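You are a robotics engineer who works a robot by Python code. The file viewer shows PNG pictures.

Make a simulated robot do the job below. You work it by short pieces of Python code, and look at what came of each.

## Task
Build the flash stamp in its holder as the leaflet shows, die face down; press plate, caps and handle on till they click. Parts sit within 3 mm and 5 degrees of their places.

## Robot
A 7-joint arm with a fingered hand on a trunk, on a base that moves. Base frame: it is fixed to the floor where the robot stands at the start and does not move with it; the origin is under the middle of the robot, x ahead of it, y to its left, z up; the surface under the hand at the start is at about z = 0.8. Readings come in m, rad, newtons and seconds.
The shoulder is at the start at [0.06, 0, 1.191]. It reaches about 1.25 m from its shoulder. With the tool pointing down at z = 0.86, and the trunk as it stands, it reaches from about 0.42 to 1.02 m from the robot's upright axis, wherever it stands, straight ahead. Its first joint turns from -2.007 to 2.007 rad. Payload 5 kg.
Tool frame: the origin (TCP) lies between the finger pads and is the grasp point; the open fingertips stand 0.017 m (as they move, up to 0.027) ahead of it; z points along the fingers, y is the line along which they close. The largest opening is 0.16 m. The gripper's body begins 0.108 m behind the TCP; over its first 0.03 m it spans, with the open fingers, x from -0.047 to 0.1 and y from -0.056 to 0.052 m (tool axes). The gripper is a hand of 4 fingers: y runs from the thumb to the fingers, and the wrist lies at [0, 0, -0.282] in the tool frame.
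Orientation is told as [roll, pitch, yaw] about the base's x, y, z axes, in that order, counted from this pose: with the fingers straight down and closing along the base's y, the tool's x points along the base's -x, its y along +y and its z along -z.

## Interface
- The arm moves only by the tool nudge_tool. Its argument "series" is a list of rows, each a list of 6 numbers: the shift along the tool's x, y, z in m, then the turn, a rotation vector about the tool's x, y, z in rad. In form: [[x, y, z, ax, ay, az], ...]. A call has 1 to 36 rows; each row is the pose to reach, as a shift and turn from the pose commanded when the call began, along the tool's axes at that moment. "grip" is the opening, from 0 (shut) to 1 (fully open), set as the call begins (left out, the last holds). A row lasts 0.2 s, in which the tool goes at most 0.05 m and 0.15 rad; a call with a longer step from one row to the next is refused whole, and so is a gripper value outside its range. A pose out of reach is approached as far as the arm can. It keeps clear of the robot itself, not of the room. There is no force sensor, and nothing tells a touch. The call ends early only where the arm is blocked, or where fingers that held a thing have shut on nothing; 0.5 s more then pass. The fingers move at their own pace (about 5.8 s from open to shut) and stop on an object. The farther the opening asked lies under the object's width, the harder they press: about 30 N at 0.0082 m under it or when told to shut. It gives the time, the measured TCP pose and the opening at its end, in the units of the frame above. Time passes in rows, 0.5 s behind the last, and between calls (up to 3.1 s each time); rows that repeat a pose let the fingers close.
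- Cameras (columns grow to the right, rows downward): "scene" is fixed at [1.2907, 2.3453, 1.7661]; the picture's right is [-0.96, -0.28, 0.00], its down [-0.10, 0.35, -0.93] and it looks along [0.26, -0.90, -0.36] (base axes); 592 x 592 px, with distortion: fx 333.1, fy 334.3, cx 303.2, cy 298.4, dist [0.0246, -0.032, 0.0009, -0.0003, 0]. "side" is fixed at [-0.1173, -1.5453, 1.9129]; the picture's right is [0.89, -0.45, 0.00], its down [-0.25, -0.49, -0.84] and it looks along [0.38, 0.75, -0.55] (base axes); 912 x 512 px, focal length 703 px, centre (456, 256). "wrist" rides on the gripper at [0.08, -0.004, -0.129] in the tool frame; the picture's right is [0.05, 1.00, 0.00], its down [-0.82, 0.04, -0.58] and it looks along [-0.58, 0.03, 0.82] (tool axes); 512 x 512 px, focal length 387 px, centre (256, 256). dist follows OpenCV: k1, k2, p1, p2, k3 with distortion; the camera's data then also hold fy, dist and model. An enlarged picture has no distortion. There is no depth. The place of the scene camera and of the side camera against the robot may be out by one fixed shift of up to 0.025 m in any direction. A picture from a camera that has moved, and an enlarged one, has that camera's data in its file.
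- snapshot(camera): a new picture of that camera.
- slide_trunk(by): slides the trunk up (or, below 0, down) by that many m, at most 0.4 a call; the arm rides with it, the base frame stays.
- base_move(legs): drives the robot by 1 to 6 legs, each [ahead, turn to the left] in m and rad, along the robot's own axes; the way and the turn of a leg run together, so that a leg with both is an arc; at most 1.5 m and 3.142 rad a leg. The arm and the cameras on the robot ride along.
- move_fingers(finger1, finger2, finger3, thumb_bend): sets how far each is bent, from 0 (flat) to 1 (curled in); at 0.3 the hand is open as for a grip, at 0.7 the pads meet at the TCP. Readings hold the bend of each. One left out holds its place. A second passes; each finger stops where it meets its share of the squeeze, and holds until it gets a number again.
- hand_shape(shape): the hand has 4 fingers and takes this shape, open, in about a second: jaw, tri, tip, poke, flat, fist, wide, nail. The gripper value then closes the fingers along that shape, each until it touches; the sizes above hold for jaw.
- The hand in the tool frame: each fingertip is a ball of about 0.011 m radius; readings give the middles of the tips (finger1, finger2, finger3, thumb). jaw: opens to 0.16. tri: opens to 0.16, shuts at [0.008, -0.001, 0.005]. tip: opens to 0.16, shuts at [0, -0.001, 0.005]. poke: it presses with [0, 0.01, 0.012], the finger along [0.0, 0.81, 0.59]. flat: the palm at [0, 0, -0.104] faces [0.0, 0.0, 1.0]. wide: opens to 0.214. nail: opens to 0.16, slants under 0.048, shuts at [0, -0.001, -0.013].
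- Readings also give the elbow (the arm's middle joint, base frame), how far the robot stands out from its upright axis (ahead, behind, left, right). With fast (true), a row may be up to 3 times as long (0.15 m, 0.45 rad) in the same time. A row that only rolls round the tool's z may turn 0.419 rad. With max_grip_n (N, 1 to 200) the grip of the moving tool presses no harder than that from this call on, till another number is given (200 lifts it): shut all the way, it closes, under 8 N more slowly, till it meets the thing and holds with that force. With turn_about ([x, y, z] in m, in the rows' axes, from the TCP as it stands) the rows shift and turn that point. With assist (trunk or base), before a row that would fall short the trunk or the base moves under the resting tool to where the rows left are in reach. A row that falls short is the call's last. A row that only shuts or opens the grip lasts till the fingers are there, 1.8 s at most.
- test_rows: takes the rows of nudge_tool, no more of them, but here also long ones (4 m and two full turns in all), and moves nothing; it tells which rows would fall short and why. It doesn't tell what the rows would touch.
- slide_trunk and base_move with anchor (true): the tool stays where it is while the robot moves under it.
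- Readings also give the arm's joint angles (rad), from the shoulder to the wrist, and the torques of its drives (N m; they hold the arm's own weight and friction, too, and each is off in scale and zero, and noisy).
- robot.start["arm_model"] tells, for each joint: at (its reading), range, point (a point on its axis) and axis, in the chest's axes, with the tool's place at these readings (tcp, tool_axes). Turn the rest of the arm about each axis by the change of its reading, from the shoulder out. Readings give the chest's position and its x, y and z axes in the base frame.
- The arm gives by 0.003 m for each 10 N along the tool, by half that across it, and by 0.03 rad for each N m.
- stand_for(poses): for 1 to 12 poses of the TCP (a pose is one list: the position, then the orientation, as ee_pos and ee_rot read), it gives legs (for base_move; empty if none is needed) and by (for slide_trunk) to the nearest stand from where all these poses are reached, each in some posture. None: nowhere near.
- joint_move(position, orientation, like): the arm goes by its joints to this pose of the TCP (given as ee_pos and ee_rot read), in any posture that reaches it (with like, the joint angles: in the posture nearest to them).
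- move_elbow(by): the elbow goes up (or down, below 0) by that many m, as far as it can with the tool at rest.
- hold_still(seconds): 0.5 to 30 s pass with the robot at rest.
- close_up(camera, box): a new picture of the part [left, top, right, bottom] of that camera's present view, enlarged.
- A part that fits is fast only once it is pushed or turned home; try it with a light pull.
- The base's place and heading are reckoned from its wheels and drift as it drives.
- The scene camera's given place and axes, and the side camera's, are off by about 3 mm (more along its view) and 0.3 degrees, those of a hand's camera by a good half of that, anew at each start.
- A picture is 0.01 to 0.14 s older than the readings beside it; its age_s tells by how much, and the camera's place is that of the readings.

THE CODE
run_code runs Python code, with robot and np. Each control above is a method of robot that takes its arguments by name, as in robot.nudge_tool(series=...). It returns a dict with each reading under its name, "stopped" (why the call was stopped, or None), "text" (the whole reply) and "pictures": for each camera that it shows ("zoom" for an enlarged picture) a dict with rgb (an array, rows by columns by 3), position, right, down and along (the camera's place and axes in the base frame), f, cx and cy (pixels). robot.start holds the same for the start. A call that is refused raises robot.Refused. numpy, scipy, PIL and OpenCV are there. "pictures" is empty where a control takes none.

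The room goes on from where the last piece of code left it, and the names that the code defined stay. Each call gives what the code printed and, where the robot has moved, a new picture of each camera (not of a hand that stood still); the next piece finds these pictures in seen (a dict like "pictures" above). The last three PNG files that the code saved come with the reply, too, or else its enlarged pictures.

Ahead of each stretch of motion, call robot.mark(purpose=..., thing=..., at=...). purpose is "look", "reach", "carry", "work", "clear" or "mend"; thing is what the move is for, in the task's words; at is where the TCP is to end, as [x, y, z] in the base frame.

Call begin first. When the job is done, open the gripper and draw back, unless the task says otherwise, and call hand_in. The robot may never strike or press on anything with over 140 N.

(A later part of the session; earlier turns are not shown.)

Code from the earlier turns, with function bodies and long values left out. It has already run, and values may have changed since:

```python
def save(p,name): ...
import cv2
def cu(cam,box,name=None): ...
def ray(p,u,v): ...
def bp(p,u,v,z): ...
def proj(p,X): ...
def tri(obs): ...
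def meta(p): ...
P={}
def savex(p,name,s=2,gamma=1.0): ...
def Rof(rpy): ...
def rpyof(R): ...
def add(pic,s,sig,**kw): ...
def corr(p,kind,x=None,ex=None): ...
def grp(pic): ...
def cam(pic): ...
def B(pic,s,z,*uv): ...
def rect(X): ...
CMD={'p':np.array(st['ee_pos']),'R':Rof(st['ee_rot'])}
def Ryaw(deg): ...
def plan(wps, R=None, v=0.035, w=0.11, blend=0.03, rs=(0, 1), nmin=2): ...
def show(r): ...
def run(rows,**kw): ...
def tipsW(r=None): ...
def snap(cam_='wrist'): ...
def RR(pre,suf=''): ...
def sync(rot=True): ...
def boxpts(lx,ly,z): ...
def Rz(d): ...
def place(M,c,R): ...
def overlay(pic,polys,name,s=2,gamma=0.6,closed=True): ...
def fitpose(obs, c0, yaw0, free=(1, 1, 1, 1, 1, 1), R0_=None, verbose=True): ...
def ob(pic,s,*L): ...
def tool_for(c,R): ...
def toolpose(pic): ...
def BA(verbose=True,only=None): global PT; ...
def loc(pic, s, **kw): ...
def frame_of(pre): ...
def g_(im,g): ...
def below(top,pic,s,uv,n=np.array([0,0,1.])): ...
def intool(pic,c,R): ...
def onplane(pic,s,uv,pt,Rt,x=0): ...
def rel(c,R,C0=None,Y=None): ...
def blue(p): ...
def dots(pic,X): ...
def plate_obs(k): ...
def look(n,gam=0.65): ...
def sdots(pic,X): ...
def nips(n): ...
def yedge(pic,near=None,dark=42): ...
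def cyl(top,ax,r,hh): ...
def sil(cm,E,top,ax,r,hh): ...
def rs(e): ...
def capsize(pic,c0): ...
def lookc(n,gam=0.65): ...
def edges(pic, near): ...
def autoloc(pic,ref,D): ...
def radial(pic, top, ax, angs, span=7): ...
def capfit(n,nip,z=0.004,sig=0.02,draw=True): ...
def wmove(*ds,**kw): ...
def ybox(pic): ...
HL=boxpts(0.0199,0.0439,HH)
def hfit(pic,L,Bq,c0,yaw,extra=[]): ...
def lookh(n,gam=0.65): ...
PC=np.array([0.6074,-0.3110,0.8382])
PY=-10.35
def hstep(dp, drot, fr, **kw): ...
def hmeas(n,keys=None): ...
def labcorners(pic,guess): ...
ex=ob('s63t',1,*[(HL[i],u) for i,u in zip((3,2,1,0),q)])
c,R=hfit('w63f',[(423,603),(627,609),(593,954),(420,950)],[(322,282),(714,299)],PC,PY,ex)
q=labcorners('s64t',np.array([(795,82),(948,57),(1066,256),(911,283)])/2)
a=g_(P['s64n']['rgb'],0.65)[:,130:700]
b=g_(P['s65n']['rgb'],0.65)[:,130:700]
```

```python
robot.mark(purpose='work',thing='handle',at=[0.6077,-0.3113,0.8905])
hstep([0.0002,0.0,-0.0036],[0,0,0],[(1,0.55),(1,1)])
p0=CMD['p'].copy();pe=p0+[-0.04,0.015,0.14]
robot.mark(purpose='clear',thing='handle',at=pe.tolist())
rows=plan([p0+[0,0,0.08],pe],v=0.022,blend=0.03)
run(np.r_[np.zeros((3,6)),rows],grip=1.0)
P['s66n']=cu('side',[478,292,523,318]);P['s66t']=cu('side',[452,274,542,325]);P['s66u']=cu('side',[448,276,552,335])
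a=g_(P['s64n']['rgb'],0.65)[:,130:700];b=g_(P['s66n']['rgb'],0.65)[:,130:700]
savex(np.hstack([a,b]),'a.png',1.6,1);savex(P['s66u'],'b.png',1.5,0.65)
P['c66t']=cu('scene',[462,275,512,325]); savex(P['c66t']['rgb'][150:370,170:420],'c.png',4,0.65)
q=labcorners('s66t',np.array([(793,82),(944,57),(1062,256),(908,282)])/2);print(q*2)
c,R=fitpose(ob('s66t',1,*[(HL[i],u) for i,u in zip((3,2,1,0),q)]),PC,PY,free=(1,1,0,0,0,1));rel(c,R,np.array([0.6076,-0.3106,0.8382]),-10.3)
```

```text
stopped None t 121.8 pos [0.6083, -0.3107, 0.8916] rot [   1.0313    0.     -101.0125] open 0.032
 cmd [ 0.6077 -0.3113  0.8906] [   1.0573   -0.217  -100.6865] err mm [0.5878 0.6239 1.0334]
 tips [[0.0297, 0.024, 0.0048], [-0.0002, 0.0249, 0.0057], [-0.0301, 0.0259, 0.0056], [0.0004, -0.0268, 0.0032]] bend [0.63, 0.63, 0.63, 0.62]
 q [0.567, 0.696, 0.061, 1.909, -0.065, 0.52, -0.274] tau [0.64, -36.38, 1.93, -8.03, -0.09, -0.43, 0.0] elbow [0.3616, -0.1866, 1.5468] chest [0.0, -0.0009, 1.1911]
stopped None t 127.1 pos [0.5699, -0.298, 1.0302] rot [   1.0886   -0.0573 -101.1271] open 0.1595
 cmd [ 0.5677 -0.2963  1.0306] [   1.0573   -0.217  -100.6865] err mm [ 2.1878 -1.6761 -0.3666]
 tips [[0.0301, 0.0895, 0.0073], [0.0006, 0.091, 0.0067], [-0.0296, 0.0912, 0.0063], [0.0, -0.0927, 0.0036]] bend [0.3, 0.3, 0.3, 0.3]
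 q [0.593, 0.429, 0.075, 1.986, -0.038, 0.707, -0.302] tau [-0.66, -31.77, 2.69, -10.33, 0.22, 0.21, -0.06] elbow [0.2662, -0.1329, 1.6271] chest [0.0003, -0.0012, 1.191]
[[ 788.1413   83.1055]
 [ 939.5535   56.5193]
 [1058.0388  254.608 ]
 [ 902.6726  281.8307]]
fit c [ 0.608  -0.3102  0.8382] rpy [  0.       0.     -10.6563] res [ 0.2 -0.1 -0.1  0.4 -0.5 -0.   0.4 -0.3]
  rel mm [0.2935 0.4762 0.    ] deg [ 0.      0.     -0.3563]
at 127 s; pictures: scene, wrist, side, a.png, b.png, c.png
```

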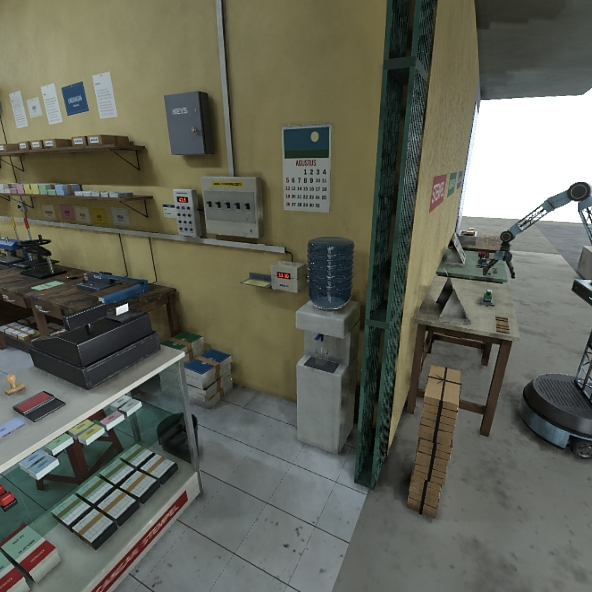

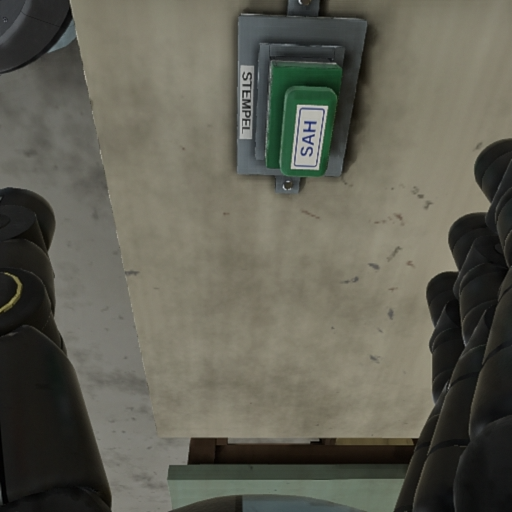

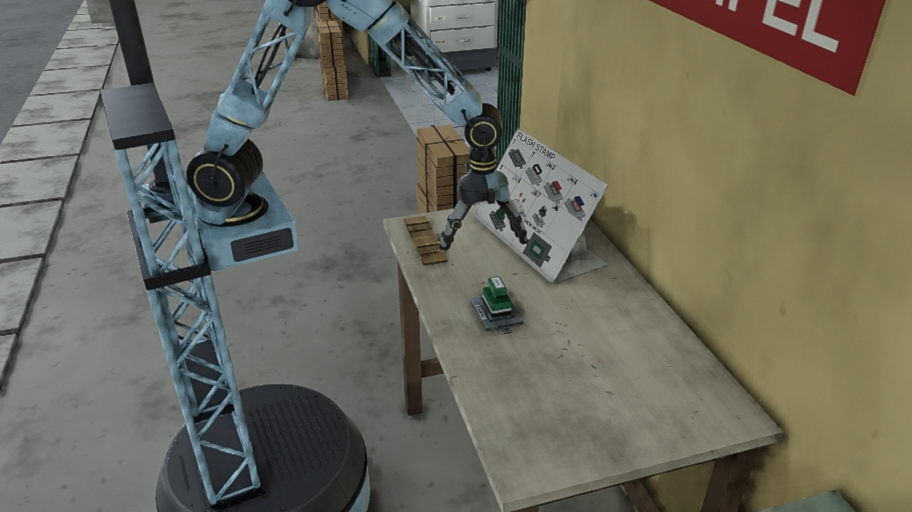

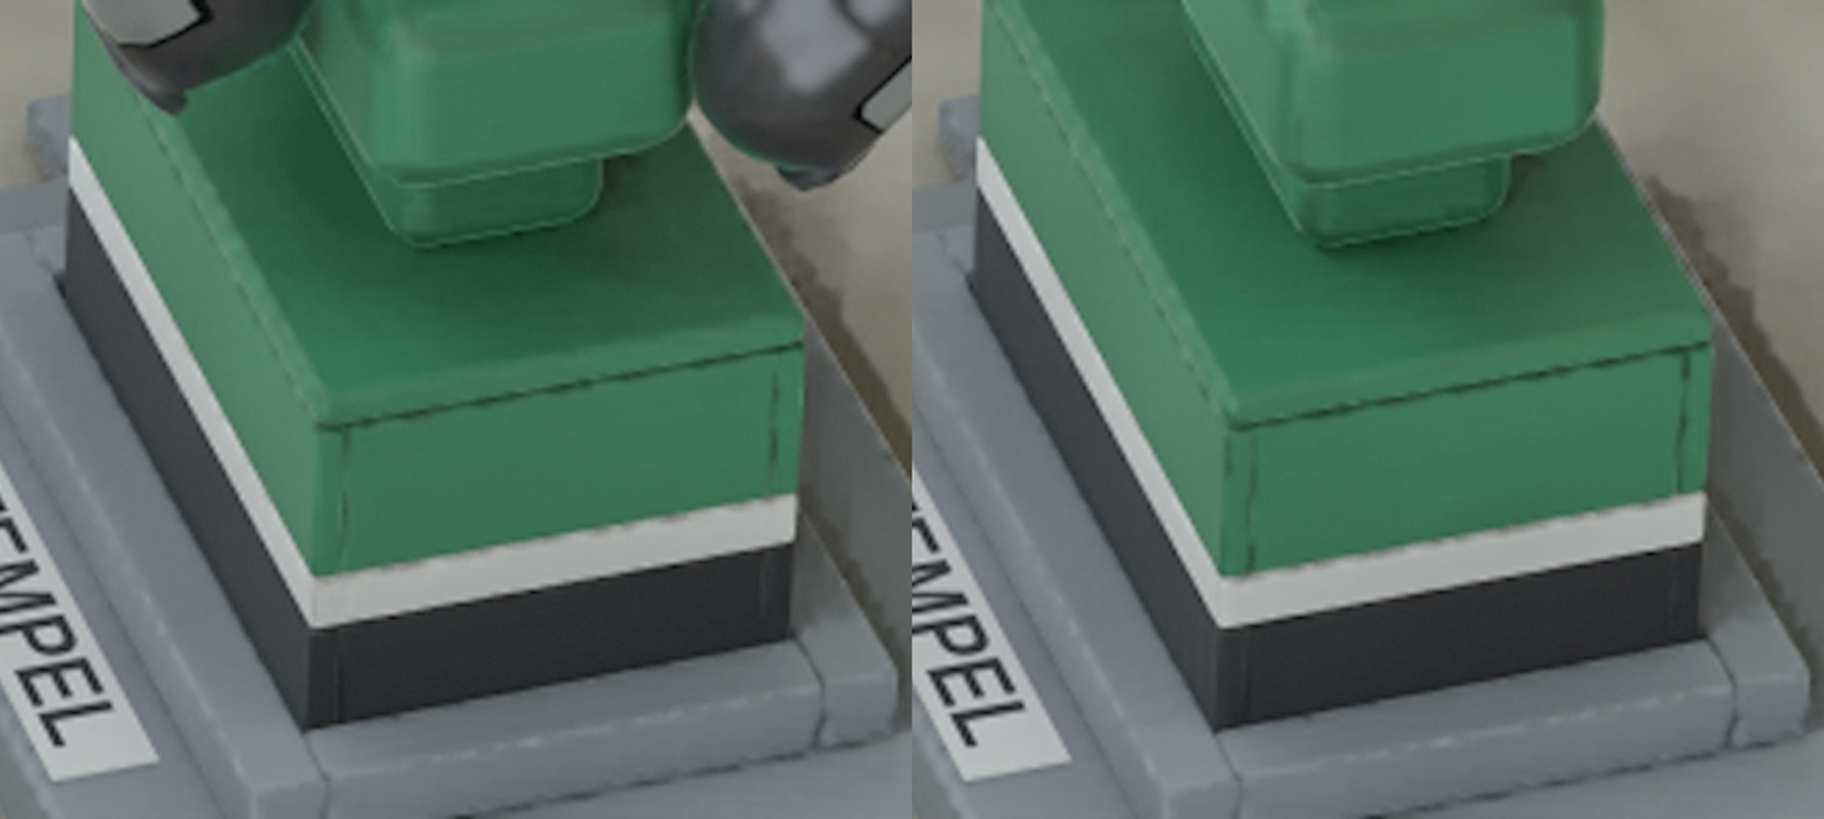

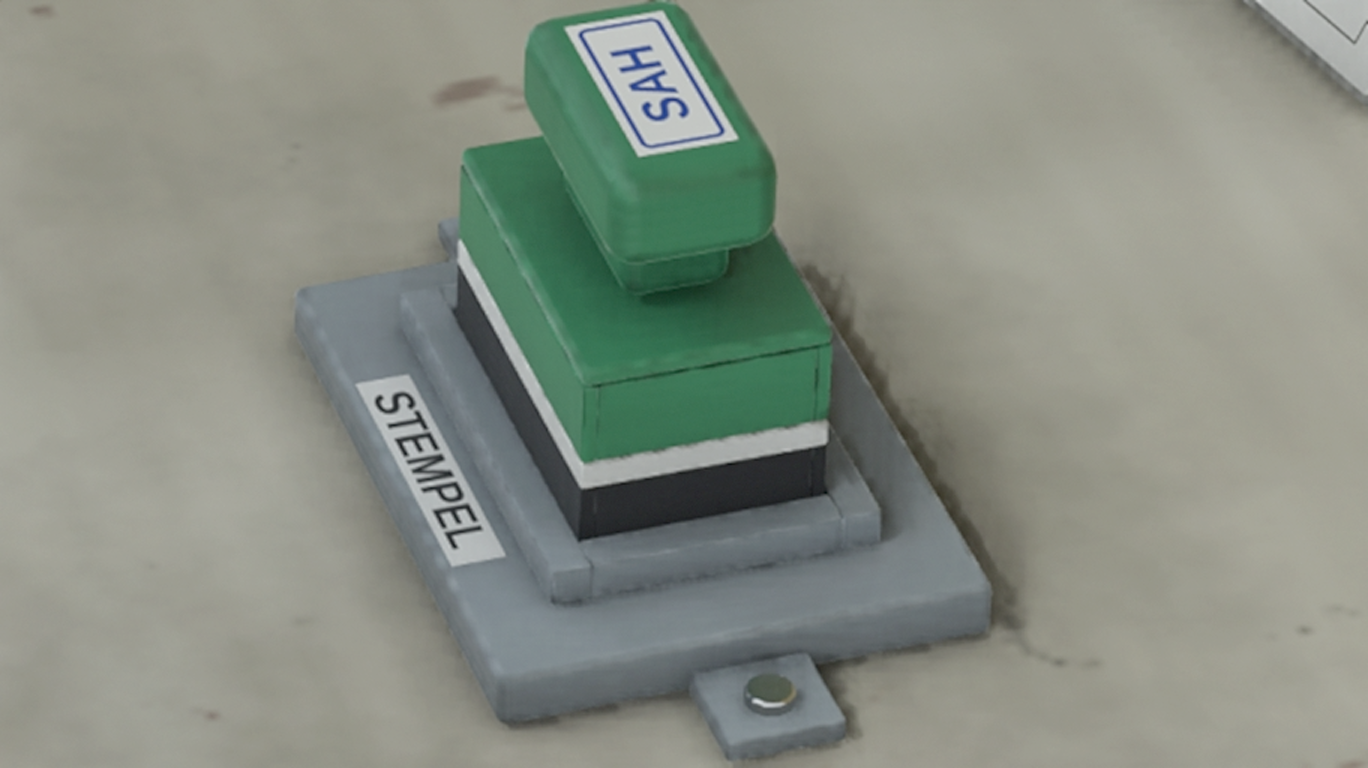

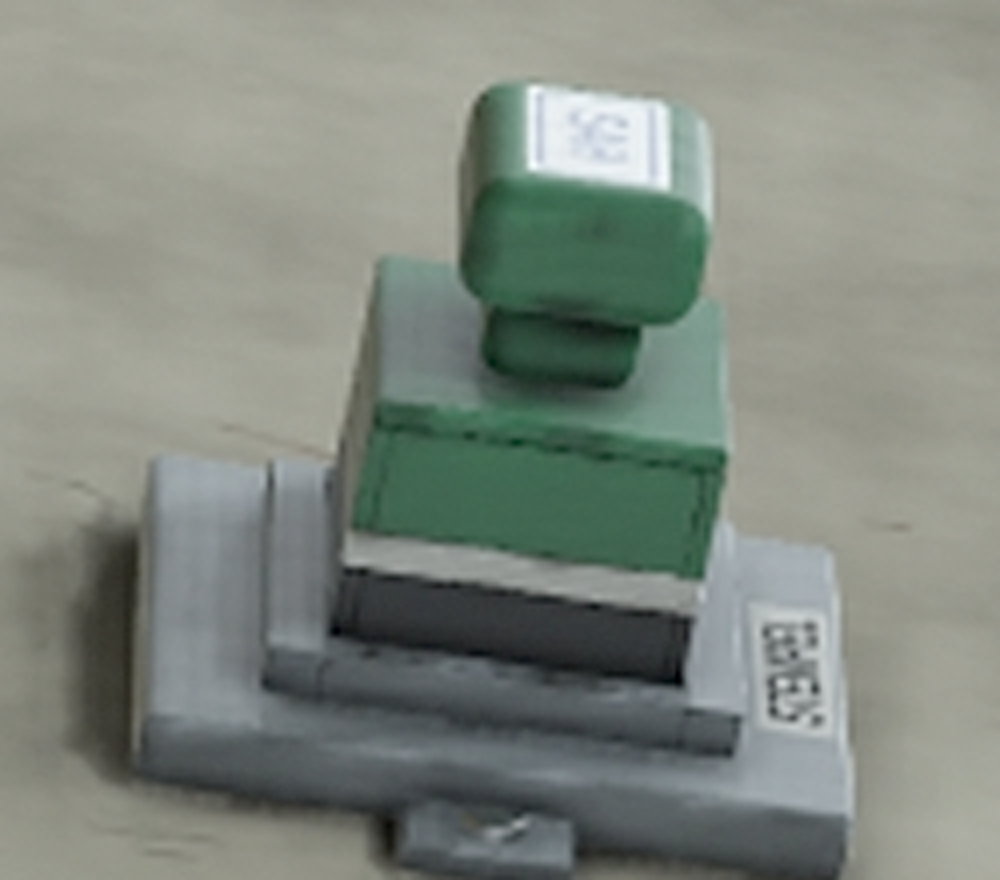

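```python
a=robot.start['pictures']['side']['rgb'][110:400,360:660];b=robot.snapshot(camera='side')['pictures']['side']['rgb'][110:400,360:660]
savex(np.hstack([a,b]),'a.png',3,0.8)
```

```text
at 127 s; pictures: a.png
```

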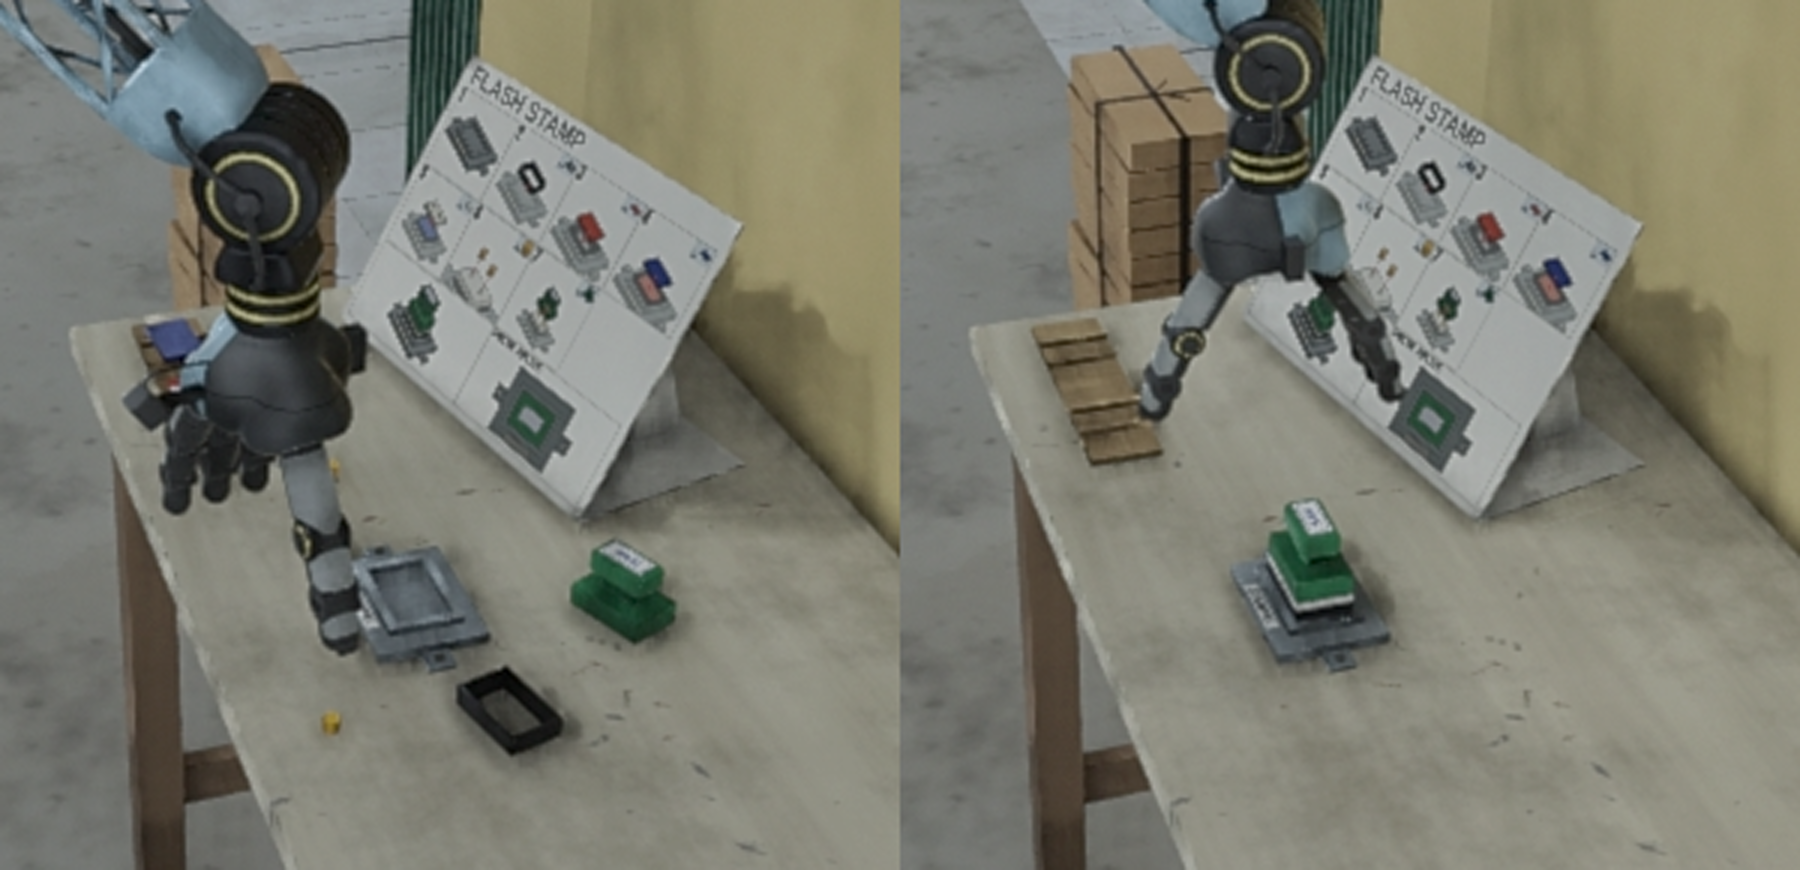

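Request:
hand_in()

```text
Handed in.
```

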